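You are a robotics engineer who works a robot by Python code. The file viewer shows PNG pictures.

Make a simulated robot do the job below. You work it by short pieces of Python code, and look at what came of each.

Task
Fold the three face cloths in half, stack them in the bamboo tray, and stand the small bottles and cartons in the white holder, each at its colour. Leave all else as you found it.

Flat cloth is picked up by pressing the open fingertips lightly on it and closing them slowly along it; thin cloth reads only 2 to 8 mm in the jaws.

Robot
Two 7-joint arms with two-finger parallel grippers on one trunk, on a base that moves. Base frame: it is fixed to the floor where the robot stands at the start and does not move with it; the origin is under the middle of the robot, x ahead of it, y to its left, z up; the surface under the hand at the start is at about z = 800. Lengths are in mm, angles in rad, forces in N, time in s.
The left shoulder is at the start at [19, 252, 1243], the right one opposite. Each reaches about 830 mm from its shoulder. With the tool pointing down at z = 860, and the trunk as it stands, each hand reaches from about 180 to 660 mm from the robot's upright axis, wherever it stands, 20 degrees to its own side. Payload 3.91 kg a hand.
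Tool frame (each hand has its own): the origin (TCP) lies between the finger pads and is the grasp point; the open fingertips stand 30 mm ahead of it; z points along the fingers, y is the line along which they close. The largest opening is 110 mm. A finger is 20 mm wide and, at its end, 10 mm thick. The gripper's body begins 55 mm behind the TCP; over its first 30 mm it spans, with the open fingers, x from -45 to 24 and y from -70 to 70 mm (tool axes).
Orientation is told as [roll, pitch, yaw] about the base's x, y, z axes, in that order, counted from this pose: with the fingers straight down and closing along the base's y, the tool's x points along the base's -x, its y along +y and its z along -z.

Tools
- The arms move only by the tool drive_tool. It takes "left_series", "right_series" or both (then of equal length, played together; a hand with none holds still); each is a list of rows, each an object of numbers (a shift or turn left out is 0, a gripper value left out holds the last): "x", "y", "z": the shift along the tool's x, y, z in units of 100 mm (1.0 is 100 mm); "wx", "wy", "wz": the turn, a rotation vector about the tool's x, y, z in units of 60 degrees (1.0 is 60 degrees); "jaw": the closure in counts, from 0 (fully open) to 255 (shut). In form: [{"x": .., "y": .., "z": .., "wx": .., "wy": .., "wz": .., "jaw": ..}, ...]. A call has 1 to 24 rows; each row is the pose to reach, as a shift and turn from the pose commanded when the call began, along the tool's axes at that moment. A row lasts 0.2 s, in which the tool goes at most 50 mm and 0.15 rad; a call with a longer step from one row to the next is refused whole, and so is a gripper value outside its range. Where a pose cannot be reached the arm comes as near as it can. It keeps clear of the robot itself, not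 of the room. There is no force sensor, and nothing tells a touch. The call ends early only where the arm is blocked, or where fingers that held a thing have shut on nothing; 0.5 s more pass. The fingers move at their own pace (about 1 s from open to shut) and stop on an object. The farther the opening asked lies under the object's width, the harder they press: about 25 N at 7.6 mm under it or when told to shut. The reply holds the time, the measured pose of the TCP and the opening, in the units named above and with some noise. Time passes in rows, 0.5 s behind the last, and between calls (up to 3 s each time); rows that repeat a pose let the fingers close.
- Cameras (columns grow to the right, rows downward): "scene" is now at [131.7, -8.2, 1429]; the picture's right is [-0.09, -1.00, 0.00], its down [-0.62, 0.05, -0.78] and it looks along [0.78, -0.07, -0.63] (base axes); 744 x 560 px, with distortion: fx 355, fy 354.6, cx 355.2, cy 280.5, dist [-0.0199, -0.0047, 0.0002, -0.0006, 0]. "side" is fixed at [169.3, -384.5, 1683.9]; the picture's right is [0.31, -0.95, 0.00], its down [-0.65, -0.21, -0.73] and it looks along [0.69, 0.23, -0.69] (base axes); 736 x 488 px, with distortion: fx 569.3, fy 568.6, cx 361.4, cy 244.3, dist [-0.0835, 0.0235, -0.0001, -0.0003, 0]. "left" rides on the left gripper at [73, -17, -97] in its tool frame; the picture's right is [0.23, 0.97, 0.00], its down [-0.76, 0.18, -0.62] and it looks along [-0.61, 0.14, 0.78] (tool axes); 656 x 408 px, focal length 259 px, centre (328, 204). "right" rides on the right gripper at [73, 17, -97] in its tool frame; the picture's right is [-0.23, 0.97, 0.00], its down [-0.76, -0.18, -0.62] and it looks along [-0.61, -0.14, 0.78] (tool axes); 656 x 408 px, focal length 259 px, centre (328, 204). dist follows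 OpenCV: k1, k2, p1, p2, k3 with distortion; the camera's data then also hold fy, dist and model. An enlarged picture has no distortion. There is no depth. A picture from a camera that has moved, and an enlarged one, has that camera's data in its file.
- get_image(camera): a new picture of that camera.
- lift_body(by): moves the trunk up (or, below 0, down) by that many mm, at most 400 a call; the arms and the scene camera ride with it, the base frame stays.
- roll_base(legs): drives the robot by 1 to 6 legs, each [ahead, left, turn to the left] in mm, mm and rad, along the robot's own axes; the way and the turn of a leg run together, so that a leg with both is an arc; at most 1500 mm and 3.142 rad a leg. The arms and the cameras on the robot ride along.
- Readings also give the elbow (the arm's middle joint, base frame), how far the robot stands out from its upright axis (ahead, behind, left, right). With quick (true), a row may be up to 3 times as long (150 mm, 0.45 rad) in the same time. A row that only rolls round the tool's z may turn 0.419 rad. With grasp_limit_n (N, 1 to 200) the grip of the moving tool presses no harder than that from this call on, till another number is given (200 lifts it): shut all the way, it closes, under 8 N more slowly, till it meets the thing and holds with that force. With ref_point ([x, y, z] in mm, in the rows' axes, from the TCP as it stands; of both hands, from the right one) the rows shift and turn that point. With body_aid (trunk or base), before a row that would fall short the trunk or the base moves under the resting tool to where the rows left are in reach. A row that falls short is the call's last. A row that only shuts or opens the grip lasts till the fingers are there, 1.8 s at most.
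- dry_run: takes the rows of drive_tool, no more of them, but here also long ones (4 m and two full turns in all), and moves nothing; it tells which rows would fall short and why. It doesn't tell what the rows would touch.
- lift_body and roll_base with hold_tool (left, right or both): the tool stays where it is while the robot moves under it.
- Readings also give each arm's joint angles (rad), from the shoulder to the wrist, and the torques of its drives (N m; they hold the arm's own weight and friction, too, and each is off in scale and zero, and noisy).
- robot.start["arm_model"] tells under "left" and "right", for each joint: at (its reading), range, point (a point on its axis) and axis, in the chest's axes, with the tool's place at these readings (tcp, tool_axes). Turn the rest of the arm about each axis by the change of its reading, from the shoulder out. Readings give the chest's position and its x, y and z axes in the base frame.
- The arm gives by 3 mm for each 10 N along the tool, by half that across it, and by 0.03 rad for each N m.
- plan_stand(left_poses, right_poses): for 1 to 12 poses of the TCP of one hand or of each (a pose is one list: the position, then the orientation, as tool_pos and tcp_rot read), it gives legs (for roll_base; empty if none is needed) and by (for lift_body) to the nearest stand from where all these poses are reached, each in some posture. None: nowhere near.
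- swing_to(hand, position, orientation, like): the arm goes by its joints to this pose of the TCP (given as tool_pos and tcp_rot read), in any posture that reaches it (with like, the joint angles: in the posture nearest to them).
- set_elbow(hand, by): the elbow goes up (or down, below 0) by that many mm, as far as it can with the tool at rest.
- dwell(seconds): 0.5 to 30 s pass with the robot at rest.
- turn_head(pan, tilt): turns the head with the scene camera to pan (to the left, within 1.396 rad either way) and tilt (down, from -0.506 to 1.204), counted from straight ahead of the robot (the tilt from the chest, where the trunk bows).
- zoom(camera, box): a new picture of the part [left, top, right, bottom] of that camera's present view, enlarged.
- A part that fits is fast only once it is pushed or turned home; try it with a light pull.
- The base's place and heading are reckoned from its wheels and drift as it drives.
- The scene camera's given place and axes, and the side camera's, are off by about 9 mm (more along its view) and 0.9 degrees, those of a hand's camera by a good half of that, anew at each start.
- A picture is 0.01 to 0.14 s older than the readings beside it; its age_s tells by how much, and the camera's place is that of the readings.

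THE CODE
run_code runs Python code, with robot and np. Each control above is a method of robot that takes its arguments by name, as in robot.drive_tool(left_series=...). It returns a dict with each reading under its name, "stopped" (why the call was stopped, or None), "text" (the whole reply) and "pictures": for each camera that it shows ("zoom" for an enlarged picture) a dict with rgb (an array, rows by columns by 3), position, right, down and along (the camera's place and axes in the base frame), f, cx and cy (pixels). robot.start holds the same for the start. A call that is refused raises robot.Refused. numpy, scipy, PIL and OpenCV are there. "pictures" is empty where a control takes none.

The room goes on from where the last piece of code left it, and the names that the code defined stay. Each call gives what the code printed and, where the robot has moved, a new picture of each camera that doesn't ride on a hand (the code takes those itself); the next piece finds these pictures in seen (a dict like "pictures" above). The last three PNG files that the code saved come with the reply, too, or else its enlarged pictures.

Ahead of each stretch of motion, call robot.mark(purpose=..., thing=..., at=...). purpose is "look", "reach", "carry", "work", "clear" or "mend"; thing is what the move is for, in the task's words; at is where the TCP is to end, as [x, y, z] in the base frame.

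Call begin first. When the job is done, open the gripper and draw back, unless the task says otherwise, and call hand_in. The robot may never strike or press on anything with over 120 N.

Request:
begin()

```text
The code runs in /workdir/runs/start0.
time: 0.0
left_tool_pos: [429.1, 169.3, 982.6]
left_tcp_rot: [0.0, 0.005, 0.005]
left_finger_gap: 110.0
left_joint angles: [1.285, 0.646, -1.161, 1.887, 1.23, -1.778, 1.131]
left_joint torques: [16.55, 1.15, 7.07, 2.05, 0.11, -0.09, 0.07]
left_elbow: [273.9, 430.0, 1120.2]
right_tool_pos: [374.2, -581.8, 1019.5]
right_tcp_rot: [-0.004, -0.009, 0.002]
right_finger_gap: 110.0
right_joint angles: [1.492, -0.007, 1.374, 1.625, 1.857, 1.77, 1.581]
right_joint torques: [16.74, 1.01, -6.98, 3.75, -0.22, 0.1, -0.18]
right_elbow: [340.9, -279.0, 1156.1]
trunk travel left (down, up): [-496.0, 19.0]
robot x, y, heading: [0.6, -1.2, -0.002]
stands out: [480.0, 280.0, 500.0, 650.0]
chest position: [-0.3, 0.0, 1246.8]
chest axes: [[0.9791, 0.0, -0.2035], [0.0, 1.0, 0.0], [0.2035, 0.0, 0.9791]]
head pan, tilt: [-0.086, 0.675]
at 0 s; pictures: scene, side
```

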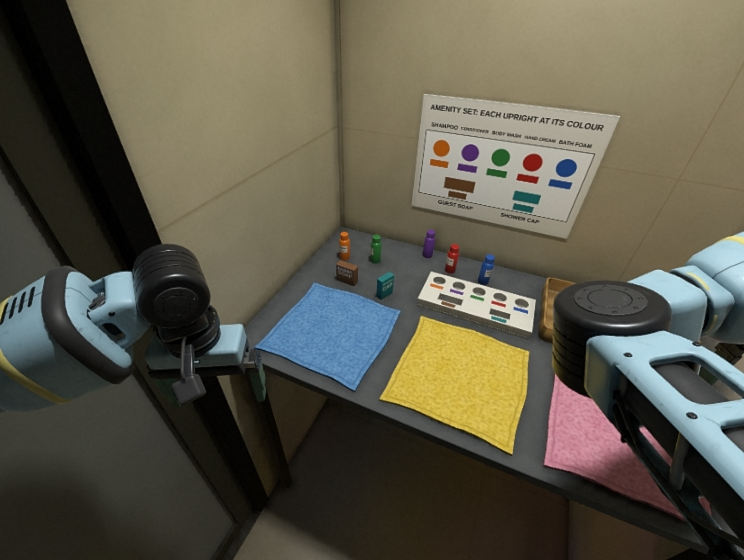

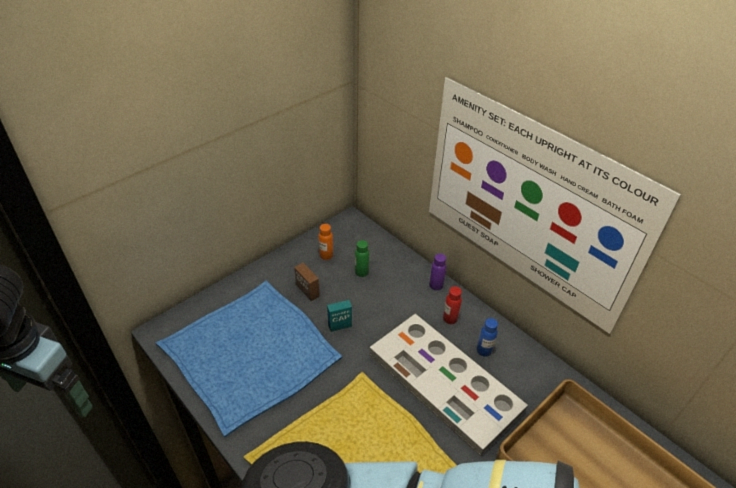

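```python
import json
from PIL import Image
print(robot.start.keys())
print(robot.start['text'])
print(json.dumps(robot.start['arm_model'],default=lambda o:o.tolist()))
for k,p in robot.start['pictures'].items():
    print(k,{a:b for a,b in p.items() if a!='rgb'})
L=robot.get_image(camera='left');R=robot.get_image(camera='right')
for r in (L,R):
  for k,p in r['pictures'].items():
    print(k,{a:b for a,b in p.items() if a!='rgb'})
    Image.fromarray(p['rgb']).save(k+'.png')
```

```text
dict_keys(['stopped', 'text', 'time', 'left_tool_pos', 'left_tcp_rot', 'left_finger_gap', 'left_joint angles', 'left_joint torques', 'left_elbow', 'right_tool_pos', 'right_tcp_rot', 'right_finger_gap', 'right_joint angles', 'right_joint torques', 'right_elbow', 'trunk travel left (down, up)', 'robot x, y, heading', 'stands out', 'chest position', 'chest axes', 'head pan, tilt', 'pictures', 'arm_model'])
time: 0.0
left_tool_pos: [429.1, 169.3, 982.6]
left_tcp_rot: [0.0, 0.005, 0.005]
left_finger_gap: 110.0
left_joint angles: [1.285, 0.646, -1.161, 1.887, 1.23, -1.778, 1.131]
left_joint torques: [16.55, 1.15, 7.07, 2.05, 0.11, -0.09, 0.07]
left_elbow: [273.9, 430.0, 1120.2]
right_tool_pos: [374.2, -581.8, 1019.5]
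right_tcp_rot: [-0.004, -0.009, 0.002]
right_finger_gap: 110.0
right_joint angles: [1.492, -0.007, 1.374, 1.625, 1.857, 1.77, 1.581]
right_joint torques: [16.74, 1.01, -6.98, 3.75, -0.22, 0.1, -0.18]
right_elbow: [340.9, -279.0, 1156.1]
trunk travel left (down, up): [-496.0, 19.0]
robot x, y, heading: [0.6, -1.2, -0.002]
stands out: [480.0, 280.0, 500.0, 650.0]
chest position: [-0.3, 0.0, 1246.8]
chest axes: [[0.9791, 0.0, -0.2035], [0.0, 1.0, 0.0], [0.2035, 0.0, 0.9791]]
head pan, tilt: [-0.086, 0.675]
{"left": {"at": [1.28386, 0.6456, -1.16082, 1.88583, 1.23133, -1.77814, 1.13062], "range": [[-1.15192, 2.96706], [-0.40143, 2.56563], [-2.56563, 2.56563], [0.03491, 2.51327], [-2.86234, 2.86234], [-2.00713, 2.00713], [-3.00197, 3.00197]], "point": [[20.0, 182.0, 0.0], [20.0, 252.0, 0.0], [96.5, 312.1, -22.6], [294.2, 430.3, -68.4], [358.7, 353.8, -44.8], [436.6, 169.4, 14.8], [447.5, 169.4, -39.1]], "axis": [[0.0, -1.0, 0.0], [0.2829, 0.0, 0.9591], [-0.7661, -0.6017, 0.226], [-0.0295, -0.3183, -0.9475], [-0.3731, 0.883, -0.285], [-0.8842, -0.4314, -0.179], [-0.1982, -0.0004, 0.9802]], "slides": [false, false, false, false, false, false, false], "tcp": [474.3, 169.5, -171.5], "tool_axes": [[-0.9802, -0.0059, -0.1982], [-0.0059, 1.0, -0.0007], [0.1982, 0.0004, -0.9802]]}, "right": {"at": [1.49278, -0.00768, 1.37323, 1.6256, 1.8579, 1.77064, 1.5804], "range": [[-1.15192, 2.96706], [-0.40143, 2.56563], [-2.56563, 2.56563], [0.03491, 2.51327], [-2.86234, 2.86234], [-2.00713, 2.00713], [-3.00197, 3.00197]], "point": [[20.0, -182.0, 0.0], [20.0, -252.0, 0.0], [119.5, -251.2, -7.8], [352.5, -278.9, -20.1], [379.2, -376.5, -2.6], [372.6, -581.1, 39.0], [384.3, -581.3, -14.7]], "axis": [[0.0, -1.0, 0.0], [-0.078, 0.0, -0.997], [0.9969, 0.0077, -0.078], [-0.075, -0.1962, -0.9777], [-0.0319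, -0.9795, 0.199], [0.9771, 0.0114, 0.2124], [0.2124, -0.0028, -0.9772]], "slides": [false, false, false, false, false, false, false], "tcp": [412.9, -581.7, -146.7], "tool_axes": [[-0.9772, -0.0017, -0.2124], [-0.0011, 1.0, -0.0031], [0.2124, -0.0028, -0.9772]]}}
scene {'position': array([ 131.7,   -8.2, 1429. ]), 'right': array([-0.0856, -0.9963,  0.    ]), 'down': array([-0.6234,  0.0535, -0.7801]), 'along': array([ 0.7772, -0.0667, -0.6257]), 'f': 355.0, 'cx': 355.2, 'cy': 280.5, 'fy': 354.6, 'dist': array([-0.0199, -0.0047,  0.0002, -0.0006,  0.    ]), 'model': 'radial', 'age_s': 0.029}
right {'position': array([ 300.3, -564.2, 1116.3]), 'right': array([ 0.2263,  0.974 , -0.0012]), 'down': array([ 0.7566, -0.1751,  0.63  ]), 'along': array([ 0.6136, -0.1435, -0.7766]), 'f': 259.4, 'cx': 328.0, 'cy': 204.0, 'age_s': 0.046}
left {'position': array([ 356.8,  151.6, 1081. ]), 'right': array([-0.2323,  0.9727,  0.0015]), 'down': array([0.7645, 0.1816, 0.6184]), 'along': array([ 0.6013,  0.1448, -0.7858]), 'f': 259.4, 'cx': 328.0, 'cy': 204.0, 'age_s': 0.025}
side {'position': array([ 169.3, -384.5, 1683.9]), 'right': array([ 0.3108, -0.9505,  0.    ]), 'down': array([-0.6537, -0.2137, -0.726 ]), 'along': array([ 0.69  ,  0.2256, -0.6877]), 'f': 569.3, 'cx': 361.4, 'cy': 244.3, 'fy': 568.6, 'dist': array([-0.0835,  0.0235, -0.0001, -0.0003,  0.    ]), 'model': 'radial', 'age_s': 0.034}
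left {'position': array([ 356.8,  151.6, 1081. ]), 'right': array([-0.2323,  0.9727,  0.0015]), 'down': array([0.7645, 0.1816, 0.6184]), 'along': array([ 0.6013,  0.1448, -0.7858]), 'f': 259.4, 'cx': 328.0, 'cy': 204.0, 'age_s': 0.025}
right {'position': array([ 300.3, -564.2, 1116.3]), 'right': array([ 0.2263,  0.974 , -0.0012]), 'down': array([ 0.7566, -0.1751,  0.63  ]), 'along': array([ 0.6136, -0.1435, -0.7766]), 'f': 259.4, 'cx': 328.0, 'cy': 204.0, 'age_s': 0.046}
at 0 s; pictures: left.png, right.png
```

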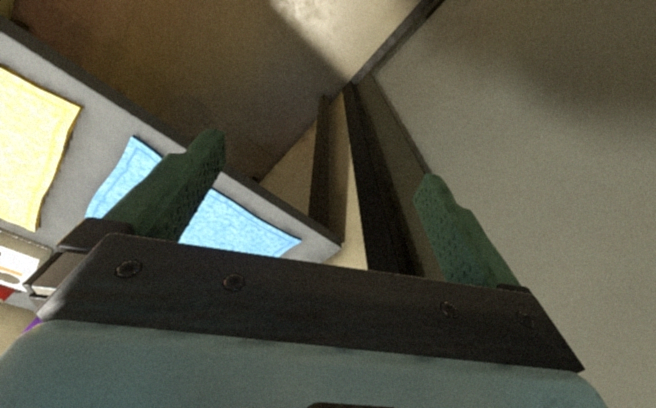

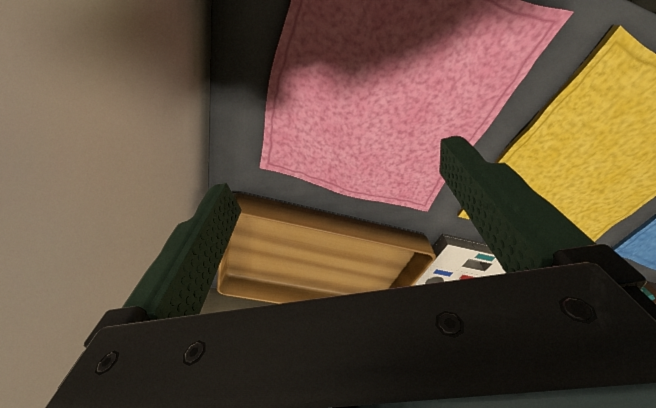

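```python
import cv2
def ray(p,u,v):
    if 'dist' in p and p.get('dist') is not None:
        K=np.array([[p['f'],0,p['cx']],[0,p.get('fy',p['f']),p['cy']],[0,0,1.]])
        x,y=cv2.undistortPoints(np.array([[[u,v]]],float),K,np.array(p['dist'],float))[0,0]
    else:
        x,y=(u-p['cx'])/p['f'],(v-p['cy'])/p.get('fy',p['f'])
    d=np.array(p['along'])+x*np.array(p['right'])+y*np.array(p['down'])
    return np.array(p['position'],float),d/np.linalg.norm(d)
def onz(p,u,v,z):
    o,d=ray(p,u,v); return o+d*(z-o[2])/d[2]
def tri(*obs):
    A=np.zeros((3,3));b=np.zeros(3);rs=[]
    for p,u,v in obs:
        o,d=ray(p,u,v);M=np.eye(3)-np.outer(d,d);A+=M;b+=M@o;rs.append((o,M))
    X=np.linalg.solve(A,b)
    return X,[float(np.linalg.norm(M@(X-o))) for o,M in rs]
def proj(p,X):
    d=np.array(X,float)-p['position'];x=d@p['right']/(d@p['along']);y=d@p['down']/(d@p['along'])
    if 'dist' in p and p.get('dist') is not None:
        k1,k2,p1,p2,k3=p['dist'];r2=x*x+y*y;s=1+k1*r2+k2*r2*r2+k3*r2**3
        x,y=x*s+2*p1*x*y+p2*(r2+2*x*x),y*s+p1*(r2+2*y*y)+2*p2*x*y
    return np.array([p['cx']+p['f']*x,p['cy']+p.get('fy',p['f'])*y])
np.set_printoptions(precision=1,suppress=True)
S0=robot.start['pictures']['scene'];D0=robot.start['pictures']['side'];L0=L['pictures']['left'];R0=R['pictures']['right']
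def Z(cam,box,name=None):
    p=robot.zoom(camera=cam,box=box)['pictures']['zoom']
    if name: Image.fromarray(p['rgb']).save(name+'.png')
    return p
z1=Z('scene',[320,210,560,350],'z1');z2=Z('side',[280,200,540,460],'z2');z3=Z('scene',[400,85,630,250],'z3')
for z in (z1,z2,z3):print(z['rgb'].shape,{a:b for a,b in z.items() if a!='rgb'})
```

```text
(564, 744, 3) {'position': array([ 131.7,   -8.2, 1429. ]), 'right': array([-0.1, -1. ,  0. ]), 'down': array([-0.6,  0.1, -0.8]), 'along': array([ 0.8, -0.1, -0.6]), 'f': 1091.6, 'cx': 108.1, 'cy': 283.8, 'age_s': 0.029}
(486, 736, 3) {'position': array([ 169.3, -384.5, 1683.9]), 'right': array([ 0.3, -1. ,  0. ]), 'down': array([-0.7, -0.2, -0.7]), 'along': array([ 0.7,  0.2, -0.7]), 'f': 1044.5, 'cx': 276.3, 'cy': 82.0, 'age_s': 0.034}
(564, 744, 3) {'position': array([ 131.7,   -8.2, 1429. ]), 'right': array([-0.1, -1. ,  0. ]), 'down': array([-0.6,  0.1, -0.8]), 'along': array([ 0.8, -0.1, -0.6]), 'f': 1114.2, 'cx': -140.6, 'cy': 645.0, 'age_s': 0.029}
at 0 s; pictures: z1.png, z2.png, z3.png
```

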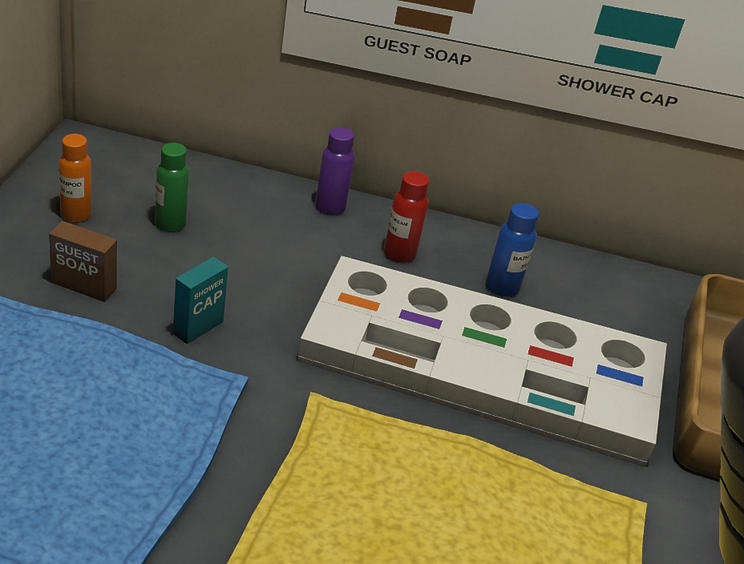

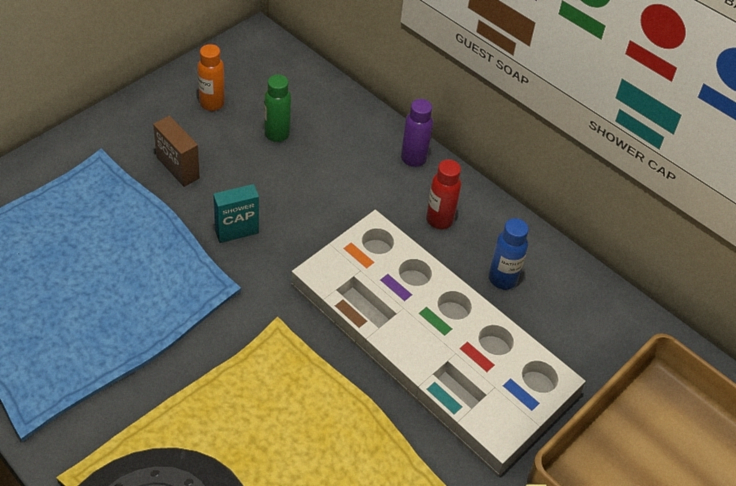

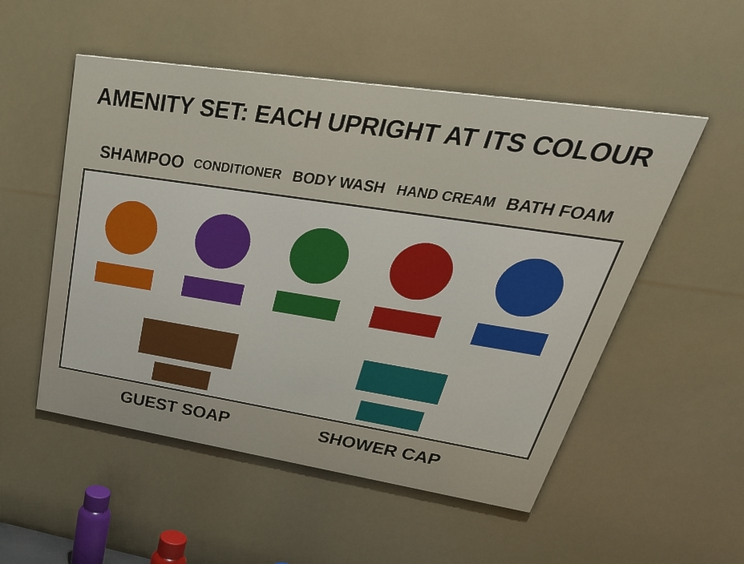

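```python
pts={'holdFL_top':((301,339),(292,271)),'holdBL':((341,256),(375,210)),'holdBR':((667,343),(585,380)),'holdFR':((655,442),(502,465)),
'blueBR':((248,377),(241,291)),'yelBL':((311,393),(278,318)),'orangecap':((75,140),(210,50)),'greencap':((174,149),(278,80)),'purplecap':((342,133),(421,105)),'redcap':((415,178),(450,165)),'bluecap':((524,211),(517,226)),'corner':((66,119),(262,13)),
'h1':((367,283),(378,241)),'h5':((623,354),(540,376))}
for k,(a,b) in pts.items():print(k,*tri((z1,*a),(z2,*b)))
print('blue FL',tri((S0,255,347),(D0,157,343),(L0,301,241)))
print('blue FR',tri((S0,355,390),(D0,224,434),(L0,135,136)))
print('blue BL',tri((S0,315,283),(D0,266,282)))
print('yel FL',tri((S0,380,399),(D0,245,458),(L0,81,106)))
print('yel FR',tri((S0,512,452),(R0,620,25)))
print('pink FL',tri((S0,544,465),(R0,573,11)))
print('table FL',tri((D0,131,331),(L0,342,244)))
```

```text
holdFL_top [ 745.8 -211.3  867.6] [1.917745649463732, 1.9177456494638325]
holdBL [ 842.9 -267.9  869.7] [2.9845589772469125, 2.9845589772468917]
holdBR [ 714.6 -489.4  868.9] [2.8390168977864385, 2.8390168977864594]
holdFR [ 616.5 -432.8  867.3] [4.049008808084045, 4.049008808083881]
blueBR [ 721.1 -167.5  852.1] [3.7305043939681264, 3.7305043939679887]
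yelBL [ 702.6 -211.3  851.1] [2.4330933875153002, 2.433093387515227]
orangecap [955.9 -50.7 927.4] [1.5569790170616509, 1.556979017061828]
greencap [ 934.8 -135.5  926.5] [1.7483992949825846, 1.7483992949826286]
purplecap [ 945.1 -287.   927.7] [2.7940758342430816, 2.7940758342430496]
redcap [ 875.4 -331.7  923.7] [2.300016373795511, 2.3000163737953896]
bluecap [ 821.5 -405.4  922.6] [2.8411878375147066, 2.8411878375146697]
corner [1125.8  -51.5  848.3] [3.504129047946433, 3.50412904794643]
h1 [ 806.3 -280.3  868.9] [2.8943539574354986, 2.8943539574354853]
h5 [ 707.6 -451.7  867. ] [2.774887408620466, 2.7748874086204136]
blue FL (array([660.8, 177.2, 813. ]), [14.970402778135519, 6.946361382850503, 15.174743249033606])
blue FR (array([531.2, -32.9, 817.7]), [14.414445879608024, 6.192818655201261, 14.106173615684465])
blue BL (array([837.7,  33.1, 858. ]), [1.3628660580993461, 1.3628660580992096])
yel FL (array([508.5, -81.3, 814.3]), [13.752718401474272, 4.189257650215248, 12.092520795938338])
yel FR (array([ 389.2, -300.9,  821.1]), [4.491785550973514, 4.491785550973467])
pink FL (array([ 365.9, -347. ,  818.8]), [2.4501082971290717, 2.4501082971291606])
table FL (array([677.3, 258.8, 782.7]), [12.833852809225801, 12.833852809225931])
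at 0 s; pictures: none, as the robot has not moved
```

```python
z4=Z('scene',[230,260,470,440],'z4');z5=Z('scene',[480,260,744,540],'z5');z6=Z('side',[0,270,330,488],'z6')
```

```text
at 0 s; pictures: z4.png, z5.png, z6.png
```

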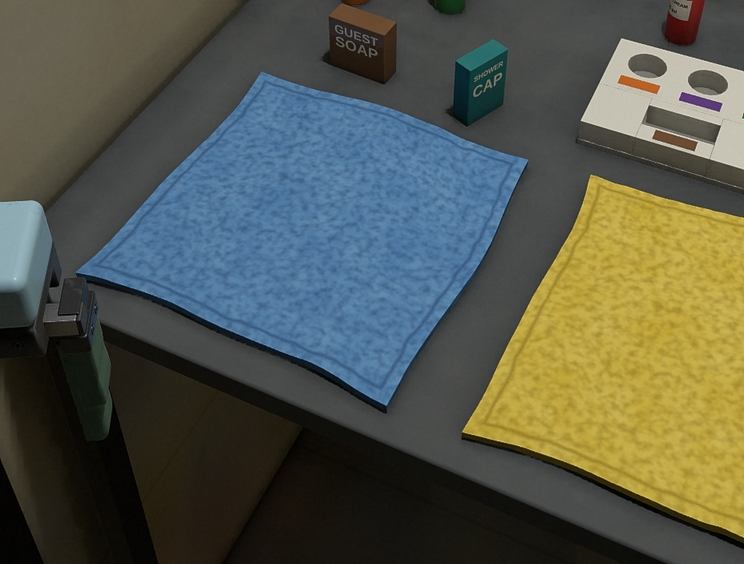

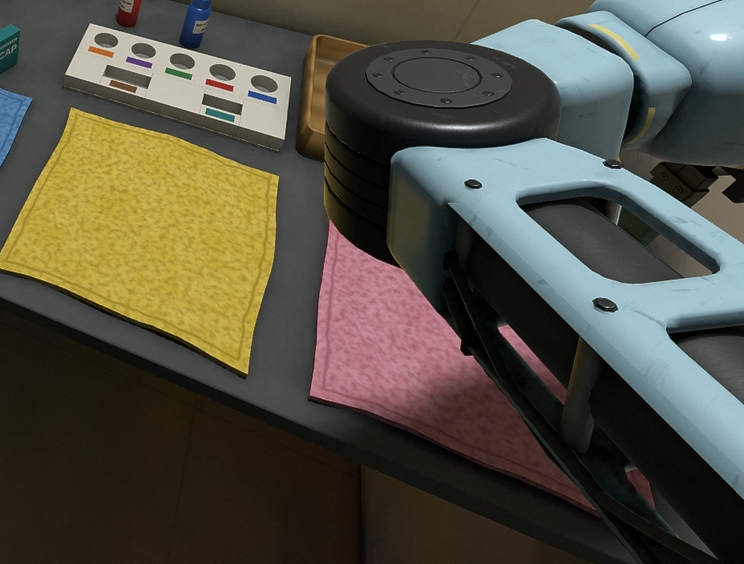

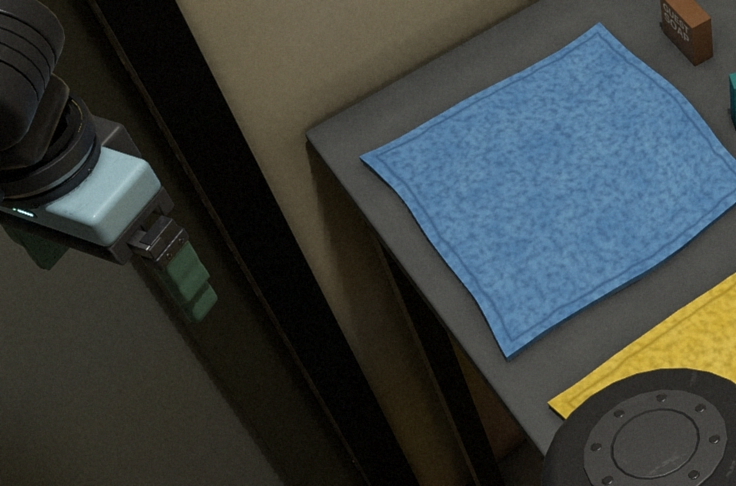

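```python
z7=Z('left',[0,60,370,310],'z7');z8=Z('right',[400,0,656,310],'z8');z9=Z('right',[190,130,480,320],'z9')
```

```text
at 0 s; pictures: z7.png, z8.png, z9.png
```

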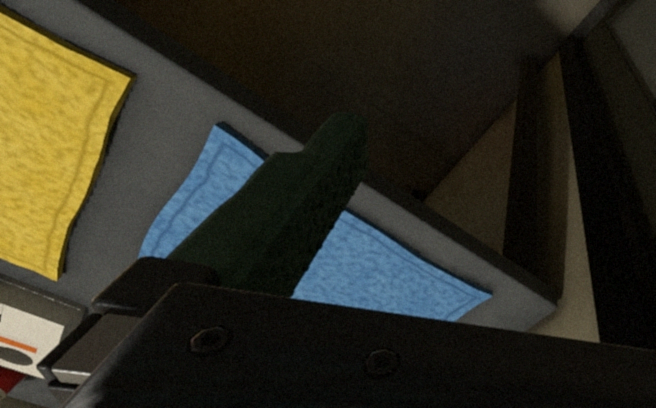

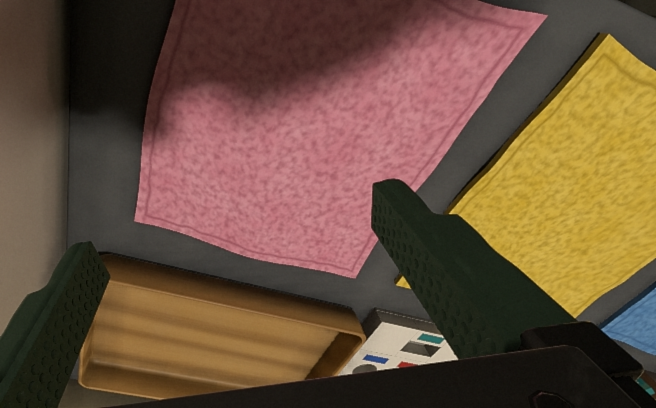

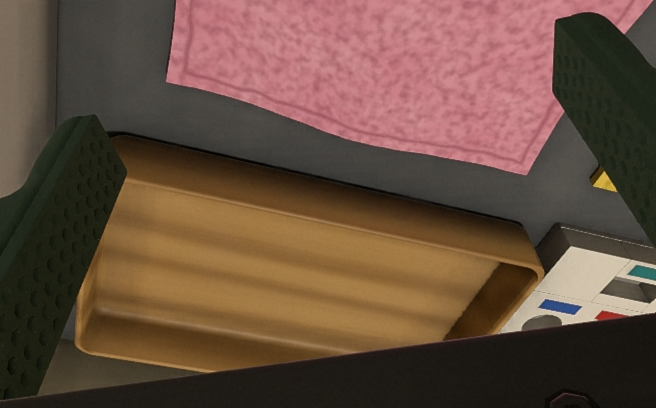

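```python
from scipy.optimize import least_squares
from scipy.spatial.transform import Rotation as Rot
def camR(p):
    M=np.array([p['right'],p['down'],p['along']],float).T
    U,_,Vt=np.linalg.svd(M);return U@Vt
def adj(p,x):
    # x: 3 shift (camera axes), 3 rot (camera axes)
    q=dict(p);M=camR(p);q['position']=np.array(p['position'])+M@x[:3];M=M@Rot.from_rotvec(x[3:]).as_matrix()
    q['right'],q['down'],q['along']=M.T;return q
OBS=[] # name, cam, pic, u, v, sigma
def ob(name,*l):
    for c,p,u,v in l: OBS.append((name,c,p,u,v))
for k,(a,b) in pts.items(): ob(k,('S',z1,*a),('D',z2,*b))
ob('blueFL',('S',z4,76,272),('D',z6,360,157),('L',z7,492,295))
ob('blueFR',('S',z4,387,406),('D',z6,507,357),('L',z7,216,125))
ob('blueBL',('S',z4,262,72),('D',z6,599,22))
ob('yelFL',('S',z4,462,432),('D',z6,548,402),('L',z7,130,78))
ob('yelBL',('L',z7,58,278))
ob('yelFR',('S',z5,247,373),('R',z8,608,34))
ob('yelBR',('S',z5,279,176),('R',z8,396,285))
ob('pinkFL',('S',z5,310,395),('R',z8,547,15))
ob('holdFR',('R',z9,560,243))
ob('tableFL',('D',z6,305,131),('L',z7,557,305))
groups={'cloth':['blueFL','blueFR','blueBL','blueBR','yelFL','yelBL','yelFR','yelBR','pinkFL'],'hold':['holdFL_top','holdBL','holdBR','holdFR','h1','h5'],'cap':['orangecap','greencap','purplecap','redcap','bluecap'],'tab':['corner','tableFL']}
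def BA(OBS,groups,cams=('S','D','L','R'),extra=None,verbose=True):
    names=sorted({o[0] for o in OBS})
    X0=[]
    for n in names:
        l=[(o[2],o[3],o[4]) for o in OBS if o[0]==n]
        X0.append(tri(*l)[0] if len(l)>1 else onz(*l[0],810))
    nc=len(cams)
    def res(v):
        C={c:v[6*i:6*i+6] for i,c in enumerate(cams)};P=dict(zip(names,v[6*nc:].reshape(-1,3)))
        r=[]
        for n,c,p,u,w in OBS:
            r+=list((proj(adj(p,C[c]),P[n])-[u,w])/1.5)
        for c in cams:
            s=1 if c[0] in 'SD' else .6
            r+=list(C[c][:3]/np.array([5,5,8])/s)+list(C[c][3:]/(0.009*s))
        for g,l in groups.items():
            z=np.array([P[n][2] for n in l if n in P]);r+=list((z-z.mean())/0.7)
        if extra: r+=list(extra(P,C))
        return np.array(r)
    s=least_squares(res,np.r_[np.zeros(6*nc),np.ravel(X0)],x_scale=np.r_[np.tile([5,5,5,.01,.01,.01],nc),np.full(3*len(names),5)])
    v=s.x;C={c:v[6*i:6*i+6] for i,c in enumerate(cams)};P=dict(zip(names,v[6*nc:].reshape(-1,3)))
    cov=np.linalg.inv(s.jac.T@s.jac);sd=np.sqrt(np.diag(cov))[6*nc:].reshape(-1,3)
    if verbose:
        print('cost',s.cost,len(s.fun))
        for c in cams:print(c,C[c][:3],np.degrees(C[c][3:]).round(2).tolist())
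        for i,n in enumerate(names):print(n,P[n],sd[i],[round(float(np.linalg.norm(proj(adj(o[2],C[o[1]]),P[n])-o[3:5])),1) for o in OBS if o[0]==n])
    return C,P
C,P=BA(OBS,groups)
```

```text
cost 22.728642962703383 144
S [ 0.7  5.2 -1.7] [-0.71, -0.42, -0.28]
D [ 2.9 -2.5 -7.9] [-0.23, 0.31, -0.84]
L [-1.4  5.5 -5.1] [-0.57, -0.25, 0.15]
R [ 1.3 -5.1  6. ] [0.31, 0.05, -0.28]
blueBL [875.3  45.9 809.4] [5.9 3.5 4. ] [0.3, 0.4]
blueBR [ 746.5 -169.5  809.4] [4.8 2.8 4. ] [1.7, 2.2]
blueFL [658.4 177.  809.3] [4.5 3.6 4. ] [0.2, 1.1, 1.1]
blueFR [531.2 -38.6 809.4] [3.5 2.5 4. ] [0.5, 0.3, 0.2]
bluecap [ 855.  -419.4  883.9] [5.8 3.5 4.3] [0.9, 0.7]
corner [1181.9  -42.6  795.3] [10.   4.2  5.6] [0.8, 0.9]
greencap [ 974.4 -133.6  884.1] [6.7 3.4 4.3] [0.7, 0.9]
h1 [ 839.9 -288.3  824.1] [5.6 3.1 4.3] [0.3, 0.2]
h5 [ 736.1 -470.5  824.1] [5.  3.4 4.3] [0.3, 0.3]
holdBL [ 879.1 -274.9  824.1] [5.9 3.2 4.3] [0.3, 0.3]
holdBR [ 745.6 -511.2  824.2] [5.2 3.6 4.3] [0.6, 0.6]
holdFL_top [ 773.9 -215.8  824.1] [5.1 2.9 4.3] [0.4, 0.5]
holdFR [ 640.8 -452.3  824. ] [4.3 3.  4.3] [1.8, 2.7, 1.5]
orangecap [996.5 -43.6 884.1] [7.  3.6 4.3] [0.5, 0.8]
pinkFL [ 361.3 -346.   809.6] [3.  2.8 4. ] [0.4, 0.3]
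purplecap [ 989.  -294.   884.1] [6.8 3.5 4.3] [0.7, 0.8]
redcap [ 911.7 -341.3  884. ] [6.2 3.4 4.3] [1.1, 1.0]
tableFL [673.9 247.7 795.3] [5.6 4.5 5.5] [1.3, 1.5]
yelBL [ 726.6 -215.7  809.2] [4.6 2.8 4. ] [0.3, 0.9, 0.5]
yelBR [ 599.3 -429.2  809.7] [4.2 3.1 4. ] [1.2, 1.8]
yelFL [508.7 -85.  809.5] [3.3 2.5 3.9] [1.2, 0.7, 0.6]
yelFR [ 383.6 -299.   809.5] [3.  2.8 4. ] [0.7, 0.4]
at 0 s; pictures: none, as the robot has not moved
```

```python
from PIL import ImageDraw
Sa=adj(S0,C['S']);Da=adj(D0,C['D']);La=adj(L0,C['L']);Ra=adj(R0,C['R'])
e1=onz(adj(z6,C['D']),305,131,800);e2=onz(adj(z5,C['S']),400,454,800);e3=onz(adj(z4,C['S']),500,495,800);e4=onz(adj(z6,C['D']),545,455,800)
print(e1,e2,e3,e4)
for a,b in ((e1,e2),(P['holdBL'],P['holdBR']),(P['h1'],P['h5']),(P['blueFL'],P['blueFR']),(P['yelFL'],P['yelFR'])):
    d=b-a;print(np.degrees(np.arctan2(d[1],d[0]))+90,np.linalg.norm(d))
def projN(p,X):
    d=X-p['position'];zz=d@p['along'];x=d@p['right']/zz;y=d@p['down']/zz
    if p.get('dist') is not None:
        k1,k2,p1,p2,k3=p['dist'];r2=x*x+y*y;s=1+k1*r2+k2*r2*r2+k3*r2**3
        x,y=x*s+2*p1*x*y+p2*(r2+2*x*x),y*s+p1*(r2+2*y*y)+2*p2*x*y
        x=np.where(r2>2.2,1e4,x)
    return np.where(zz>0,p['cx']+p['f']*x,-1),p['cy']+p.get('fy',p['f'])*y
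TH=np.radians(-30.5);O=np.array([673.,246.])
def setT(th,o):
    global TH,O,EA,EB
    TH=th;O=np.array(o,float);EB=np.array([np.cos(th),np.sin(th)]);EA=np.array([np.sin(th),-np.cos(th)])
setT(TH,O)
def W(a,b,z=800): return np.r_[O+a*EA+b*EB,z]
def T(X): d=np.array(X[:2])-O;return np.array([d@EA,d@EB,X[2]])
def top(p,z,ar=(-100,1150),br=(-100,650),s=1.0,grid=100):
    a=np.arange(ar[0],ar[1],1/s);b=np.arange(br[1],br[0],-1/s);A,B=np.meshgrid(a,b)
    X=np.dstack([O[0]+A*EA[0]+B*EB[0],O[1]+A*EA[1]+B*EB[1],np.full(A.shape,z)])
    u,v=projN(p,X);im=cv2.remap(p['rgb'],u.astype('f4'),v.astype('f4'),cv2.INTER_CUBIC)
    im=Image.fromarray(im);d=ImageDraw.Draw(im,'RGBA')
    if grid:
      for g in range(int(np.ceil(ar[0]/grid))*grid,int(ar[1]),grid):d.line([((g-ar[0])*s,0),((g-ar[0])*s,im.size[1])],fill=(255,255,255,70));d.text(((g-ar[0])*s+2,2),str(g),fill=(255,255,0))
      for g in range(int(np.ceil(br[0]/grid))*grid,int(br[1]),grid):d.line([(0,(br[1]-g)*s),(im.size[0],(br[1]-g)*s)],fill=(255,255,255,70));d.text((2,(br[1]-g)*s+2),str(g),fill=(255,255,0))
    return im
top(Sa,803).save('t1.png');top(Da,803).save('t2.png');top(Ra,803).save('t3.png')
for k in P:print(k,T(P[k]))
print('robot',T([0,0,0]),T(robot.start['left_tool_pos']),T(robot.start['right_tool_pos']))
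```

```text
[672.2 245.5 800. ] [ 313.5 -403.3  800. ] [ 469.8 -103.1  800. ] [475.5 -98.7 800. ]
-28.936752642063567 741.4545464237699
-29.452139050929006 271.4092990428731
-29.661471308819316 209.6679656009372
-30.535710238505516 250.32196455236752
-30.332085796158225 247.87326114508105
blueBL [ 69.7 275.9 809.4]
blueBR [320.7 274.2 809.4]
blueFL [ 66.8  22.4 809.3]
blueFR [317.1  22.3 809.4]
bluecap [480.9 494.5 883.9]
corner [ -9.6 584.9 795.3]
greencap [174.1 452.4 884.1]
h1 [375.6 415.  824.1]
h5 [585.3 418.  824.1]
holdBL [344.2 441.9 824.1]
holdBR [615.6 446.9 824.2]
holdFL_top [346.7 321.3 824.1]
holdFR [618.  326.7 824. ]
orangecap [ 85.3 425.7 884.1]
pinkFL [668.3  31.9 809.6]
purplecap [304.9 546.4 884.1]
redcap [384.9 503.8 884. ]
tableFL [ -1.9  -0.1 795.3]
yelBL [370.6 280.5 809.2]
yelBR [619.2 279.2 809.7]
yelFL [368.6  26.5 809.5]
yelFR [616.5  27.2 809.5]
robot [ 553.5 -455.     0. ] [ 189.9 -171.2  982.6] [ 864.9  162.7 1019.5]
at 0 s; pictures: t1.png, t2.png, t3.png
```

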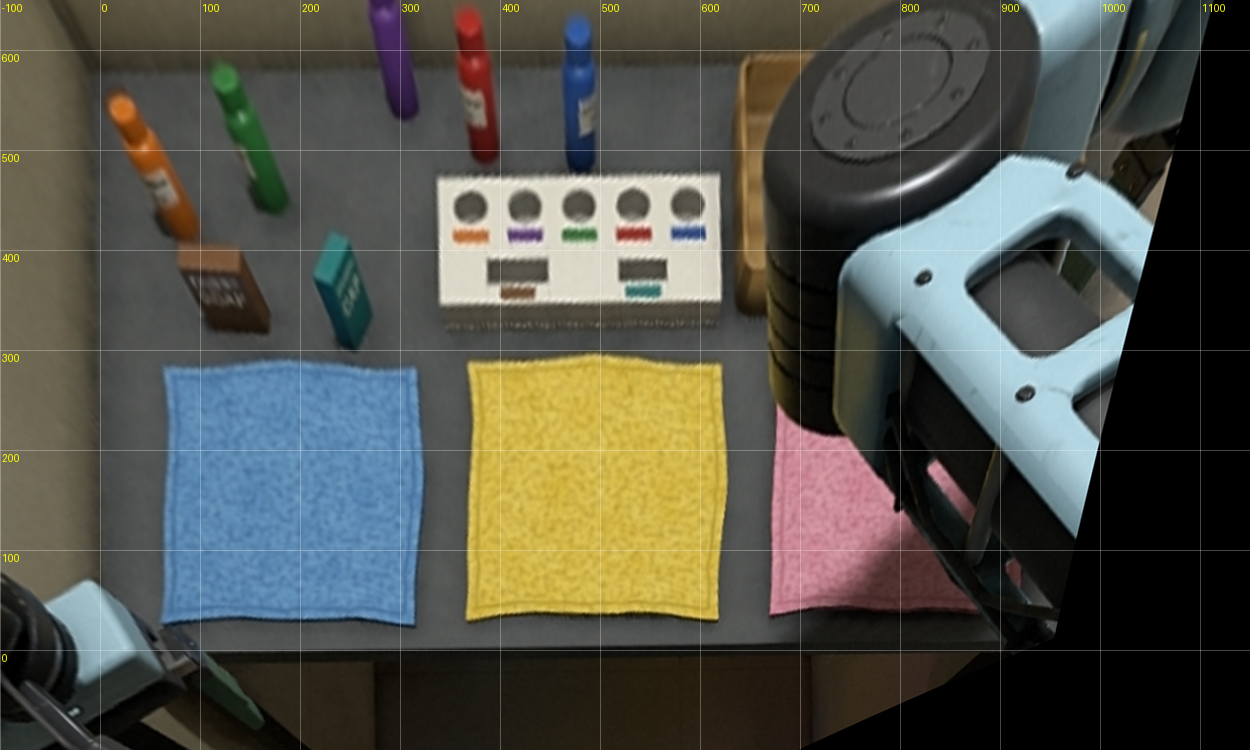

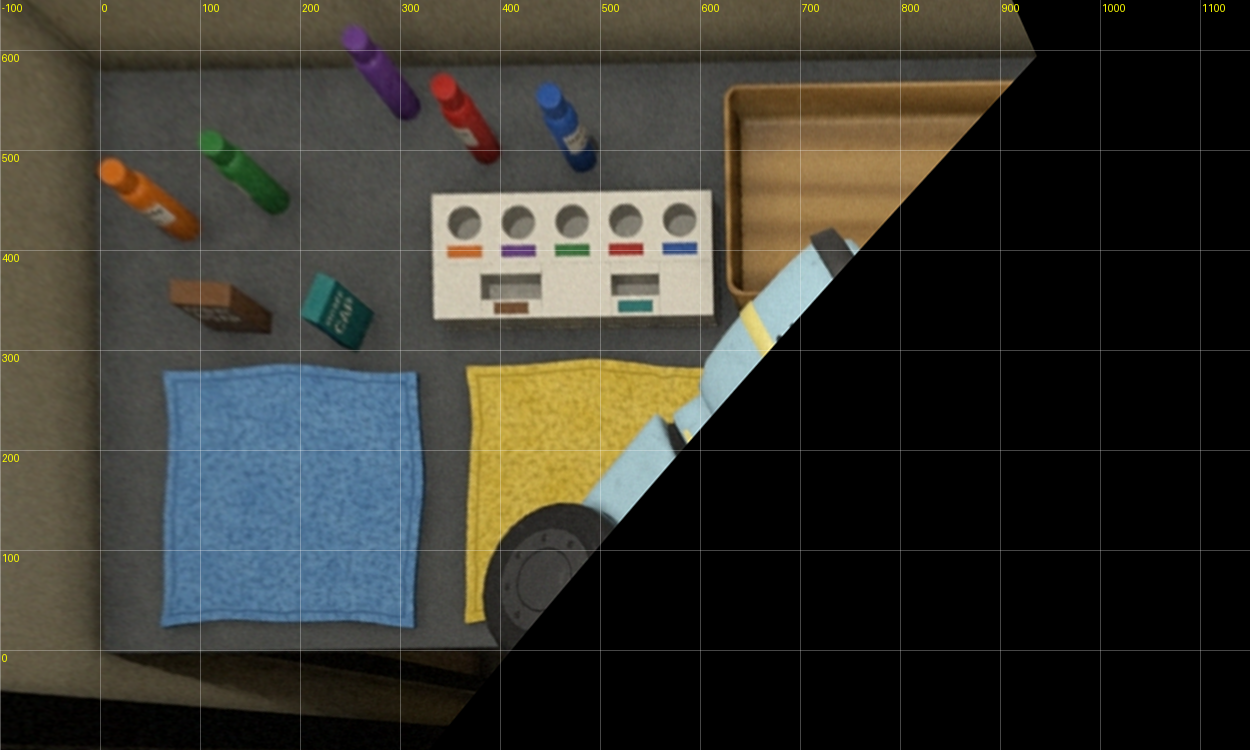

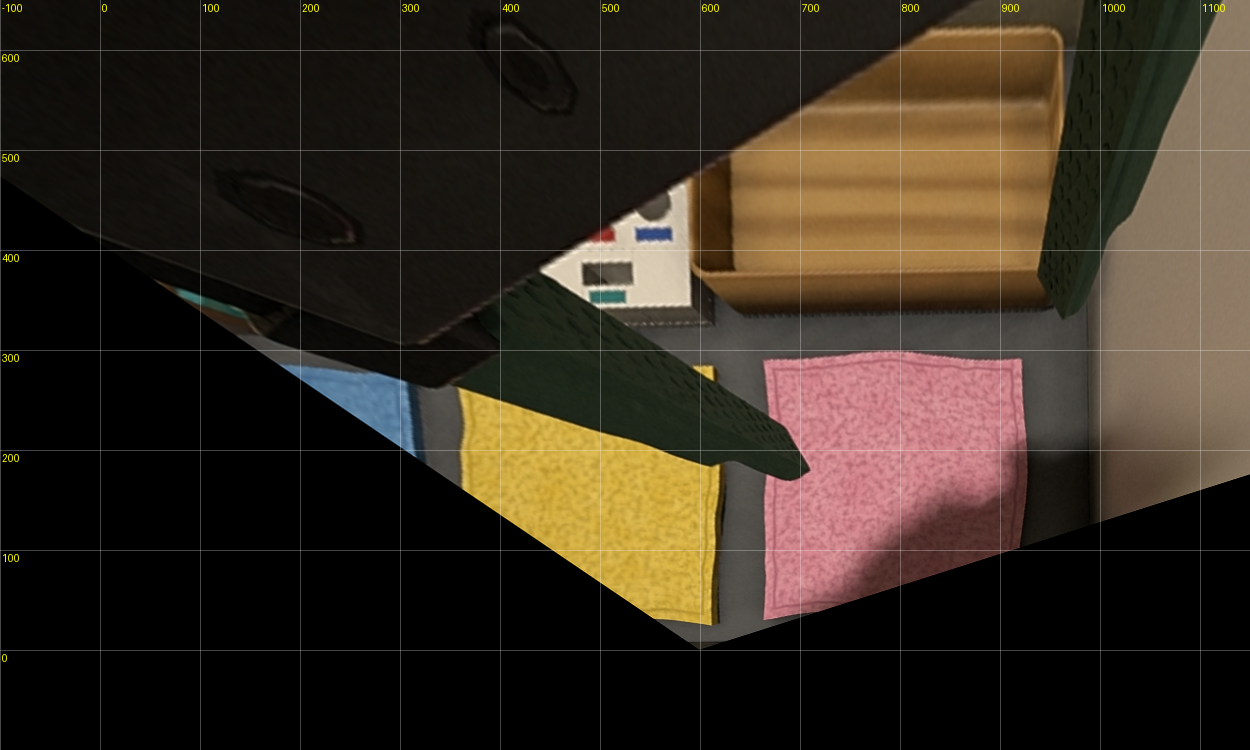

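```python
robot.mark(purpose='look',thing='table, right wall and floor',at=list(robot.start['right_tool_pos']))
r=robot.turn_head(pan=-0.75,tilt=1.1);print(r['text'])
```

```text
time: 1.4
left_tool_pos: [429.2, 169.3, 982.6]
left_tcp_rot: [0.0, 0.005, 0.005]
left_finger_gap: 110.0
left_joint angles: [1.285, 0.646, -1.161, 1.887, 1.23, -1.778, 1.131]
left_joint torques: [16.9, 1.75, 7.33, 1.91, 0.16, -0.08, 0.11]
left_elbow: [273.9, 430.0, 1120.2]
right_tool_pos: [374.2, -581.8, 1019.5]
right_tcp_rot: [-0.004, -0.009, 0.002]
right_finger_gap: 110.0
right_joint angles: [1.492, -0.007, 1.374, 1.625, 1.857, 1.772, 1.581]
right_joint torques: [16.66, 1.14, -6.27, 3.43, -0.09, 0.24, -0.13]
right_elbow: [340.9, -279.0, 1156.1]
trunk travel left (down, up): [-496.0, 19.0]
robot x, y, heading: [0.6, -1.2, -0.002]
stands out: [480.0, 280.0, 500.0, 650.0]
chest position: [-0.3, 0.0, 1246.8]
chest axes: [[0.9791, 0.0, -0.2035], [0.0, 1.0, 0.0], [0.2035, 0.0, 0.9791]]
head pan, tilt: [-0.75, 1.098]
at 1 s; pictures: scene, side
```

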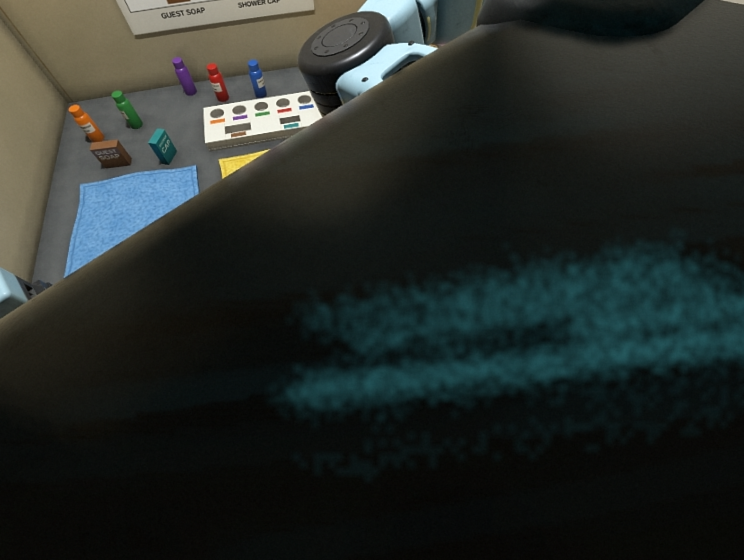

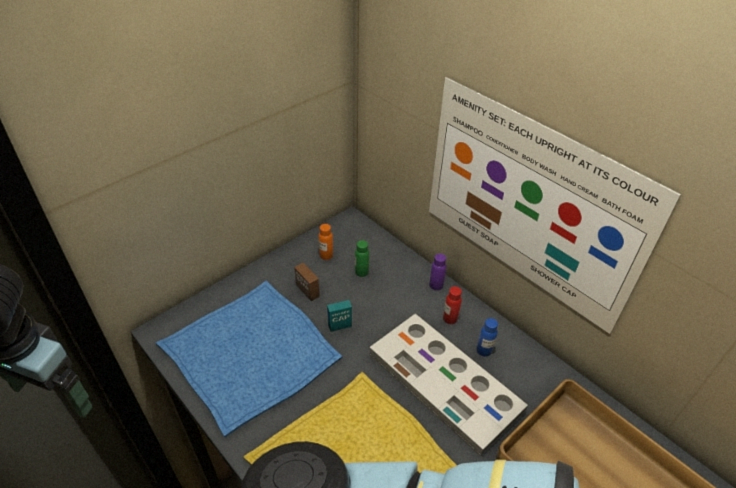

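```python
S1=seen['scene']
print({a:b for a,b in S1.items() if a!='rgb'})
for u,v in [(345,84),(355,80),(440,0),(258,180),(326,97)]:print('L floor',T(onz(La,u,v,0)))
for u,v in [(240,520),(215,550),(266,505),(328,400),(570,555),(288,487)]:print('S floor',T(onz(Sa,u,v,0)))
AM=robot.start['arm_model']
def fk(h,q):
    m=AM[h];Rm=np.eye(3);t=np.zeros(3);pts=[];axs=[]
    for i in range(7):
        p=np.array(m['point'][i]);a=np.array(m['axis'][i]);a=a/np.linalg.norm(a)
        pts.append(Rm@p+t);axs.append(Rm@a)
        Ri=Rot.from_rotvec(a*(q[i]-m['at'][i])).as_matrix()
        t=t+Rm@(p-Ri@p);Rm=Rm@Ri
    return Rm@np.array(m['tcp'])+t,Rm@np.array(m['tool_axes']).T,np.array(pts),np.array(axs)
R00=np.diag([-1.,1,-1])
def rpy2R(r): return Rot.from_euler('xyz',r).as_matrix()@R00
def R2rpy(M): return Rot.from_matrix(M@R00.T).as_euler('xyz')
st=robot.start
CA=np.array(st['chest axes']).T;CP=np.array(st['chest position'])
for h in('left','right'):
    p,M,pp,ax=fk(h,st[h+'_joint angles']);print(CP+CA@p,R2rpy(CA@M).round(3).tolist(),CP+pp@CA.T)
def toolR(yaw,tilt=0,roll=0):
    # yaw relative to table (deg), tilt = fingers lean forward (toward tool -x) deg
    return Rot.from_euler('z',TH+np.radians(yaw)).as_matrix()@Rot.from_euler('y',-np.radians(tilt)).as_matrix()@Rot.from_euler('x',np.radians(roll)).as_matrix()@R00
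def pose(a,b,z,yaw=0,tilt=0): return list(W(a,b,z))+list(R2rpy(toolR(yaw,tilt)))
for name,lp,rp in [('cloth',[pose(90,50,830),pose(90,260,830),pose(660,440,850)],[pose(890,50,830),pose(890,260,830),pose(890,440,850)]),
  ('bott',[pose(85,425,860,0,40),pose(305,546,860,0,40),pose(375,415,860,0,40)],[pose(480,495,860,0,40),pose(585,415,860,0,40)]),
  ('bottv',[pose(85,425,880),pose(305,546,880),pose(375,415,880)],[pose(480,495,880),pose(585,415,880)])]:
    r=robot.plan_stand(left_poses=lp,right_poses=rp);print(name,r['text'])
```

```text
{'position': array([  86.7,  -47.1, 1393.6]), 'right': array([-0.7, -0.7,  0. ]), 'down': array([-0.7,  0.6, -0.5]), 'along': array([ 0.3, -0.3, -0.9]), 'f': 355.0, 'cx': 355.2, 'cy': 280.5, 'fy': 354.6, 'dist': array([-0., -0.,  0., -0.,  0.]), 'model': 'radial', 'age_s': 0.041}
L floor [  7.3 -72.9   0. ]
L floor [ -10.3 -109.9    0. ]
L floor [ -32.8 -469.3    0. ]
L floor [ -1.2 540.7   0. ]
L floor [27.5 14.3  0. ]
S floor [ -48.3 -146.6    0. ]
S floor [ -65.  -253.7    0. ]
S floor [  4.3 -67.2   0. ]
S floor [ -4.8 401.7   0. ]
S floor [998.1 245.    0. ]
S floor [40.9 18.5  0. ]
[429.5 169.6 982.9] [0.001, 0.003, 0.006] [[  19.3  182.  1242.7]
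 [  19.3  252.  1242.7]
 [  89.6  312.1 1205.1]
 [ 273.9  430.4 1120.3]
 [ 341.8  353.9 1130.4]
 [ 430.   169.4 1173. ]
 [ 429.8  169.4 1118. ]]
[ 373.6 -582.  1018.6] [-0.003, -0.007, 0.001] [[  19.3 -182.  1242.7]
 [  19.3 -252.  1242.7]
 [ 115.1 -251.3 1214.8]
 [ 340.7 -279.1 1155.1]
 [ 370.3 -376.7 1166.7]
 [ 372.3 -581.4 1208.6]
 [ 372.7 -581.6 1153.7]]
cloth legs: None
by: None
bott legs: [[300.0, -225.0, 0.0], [0.0, 0.0, -0.262]]
by: -100.0
bottv legs: [[450.0, -75.0, 0.0], [0.0, 0.0, -0.524]]
by: -100.0
at 1 s; pictures: scene, side
```

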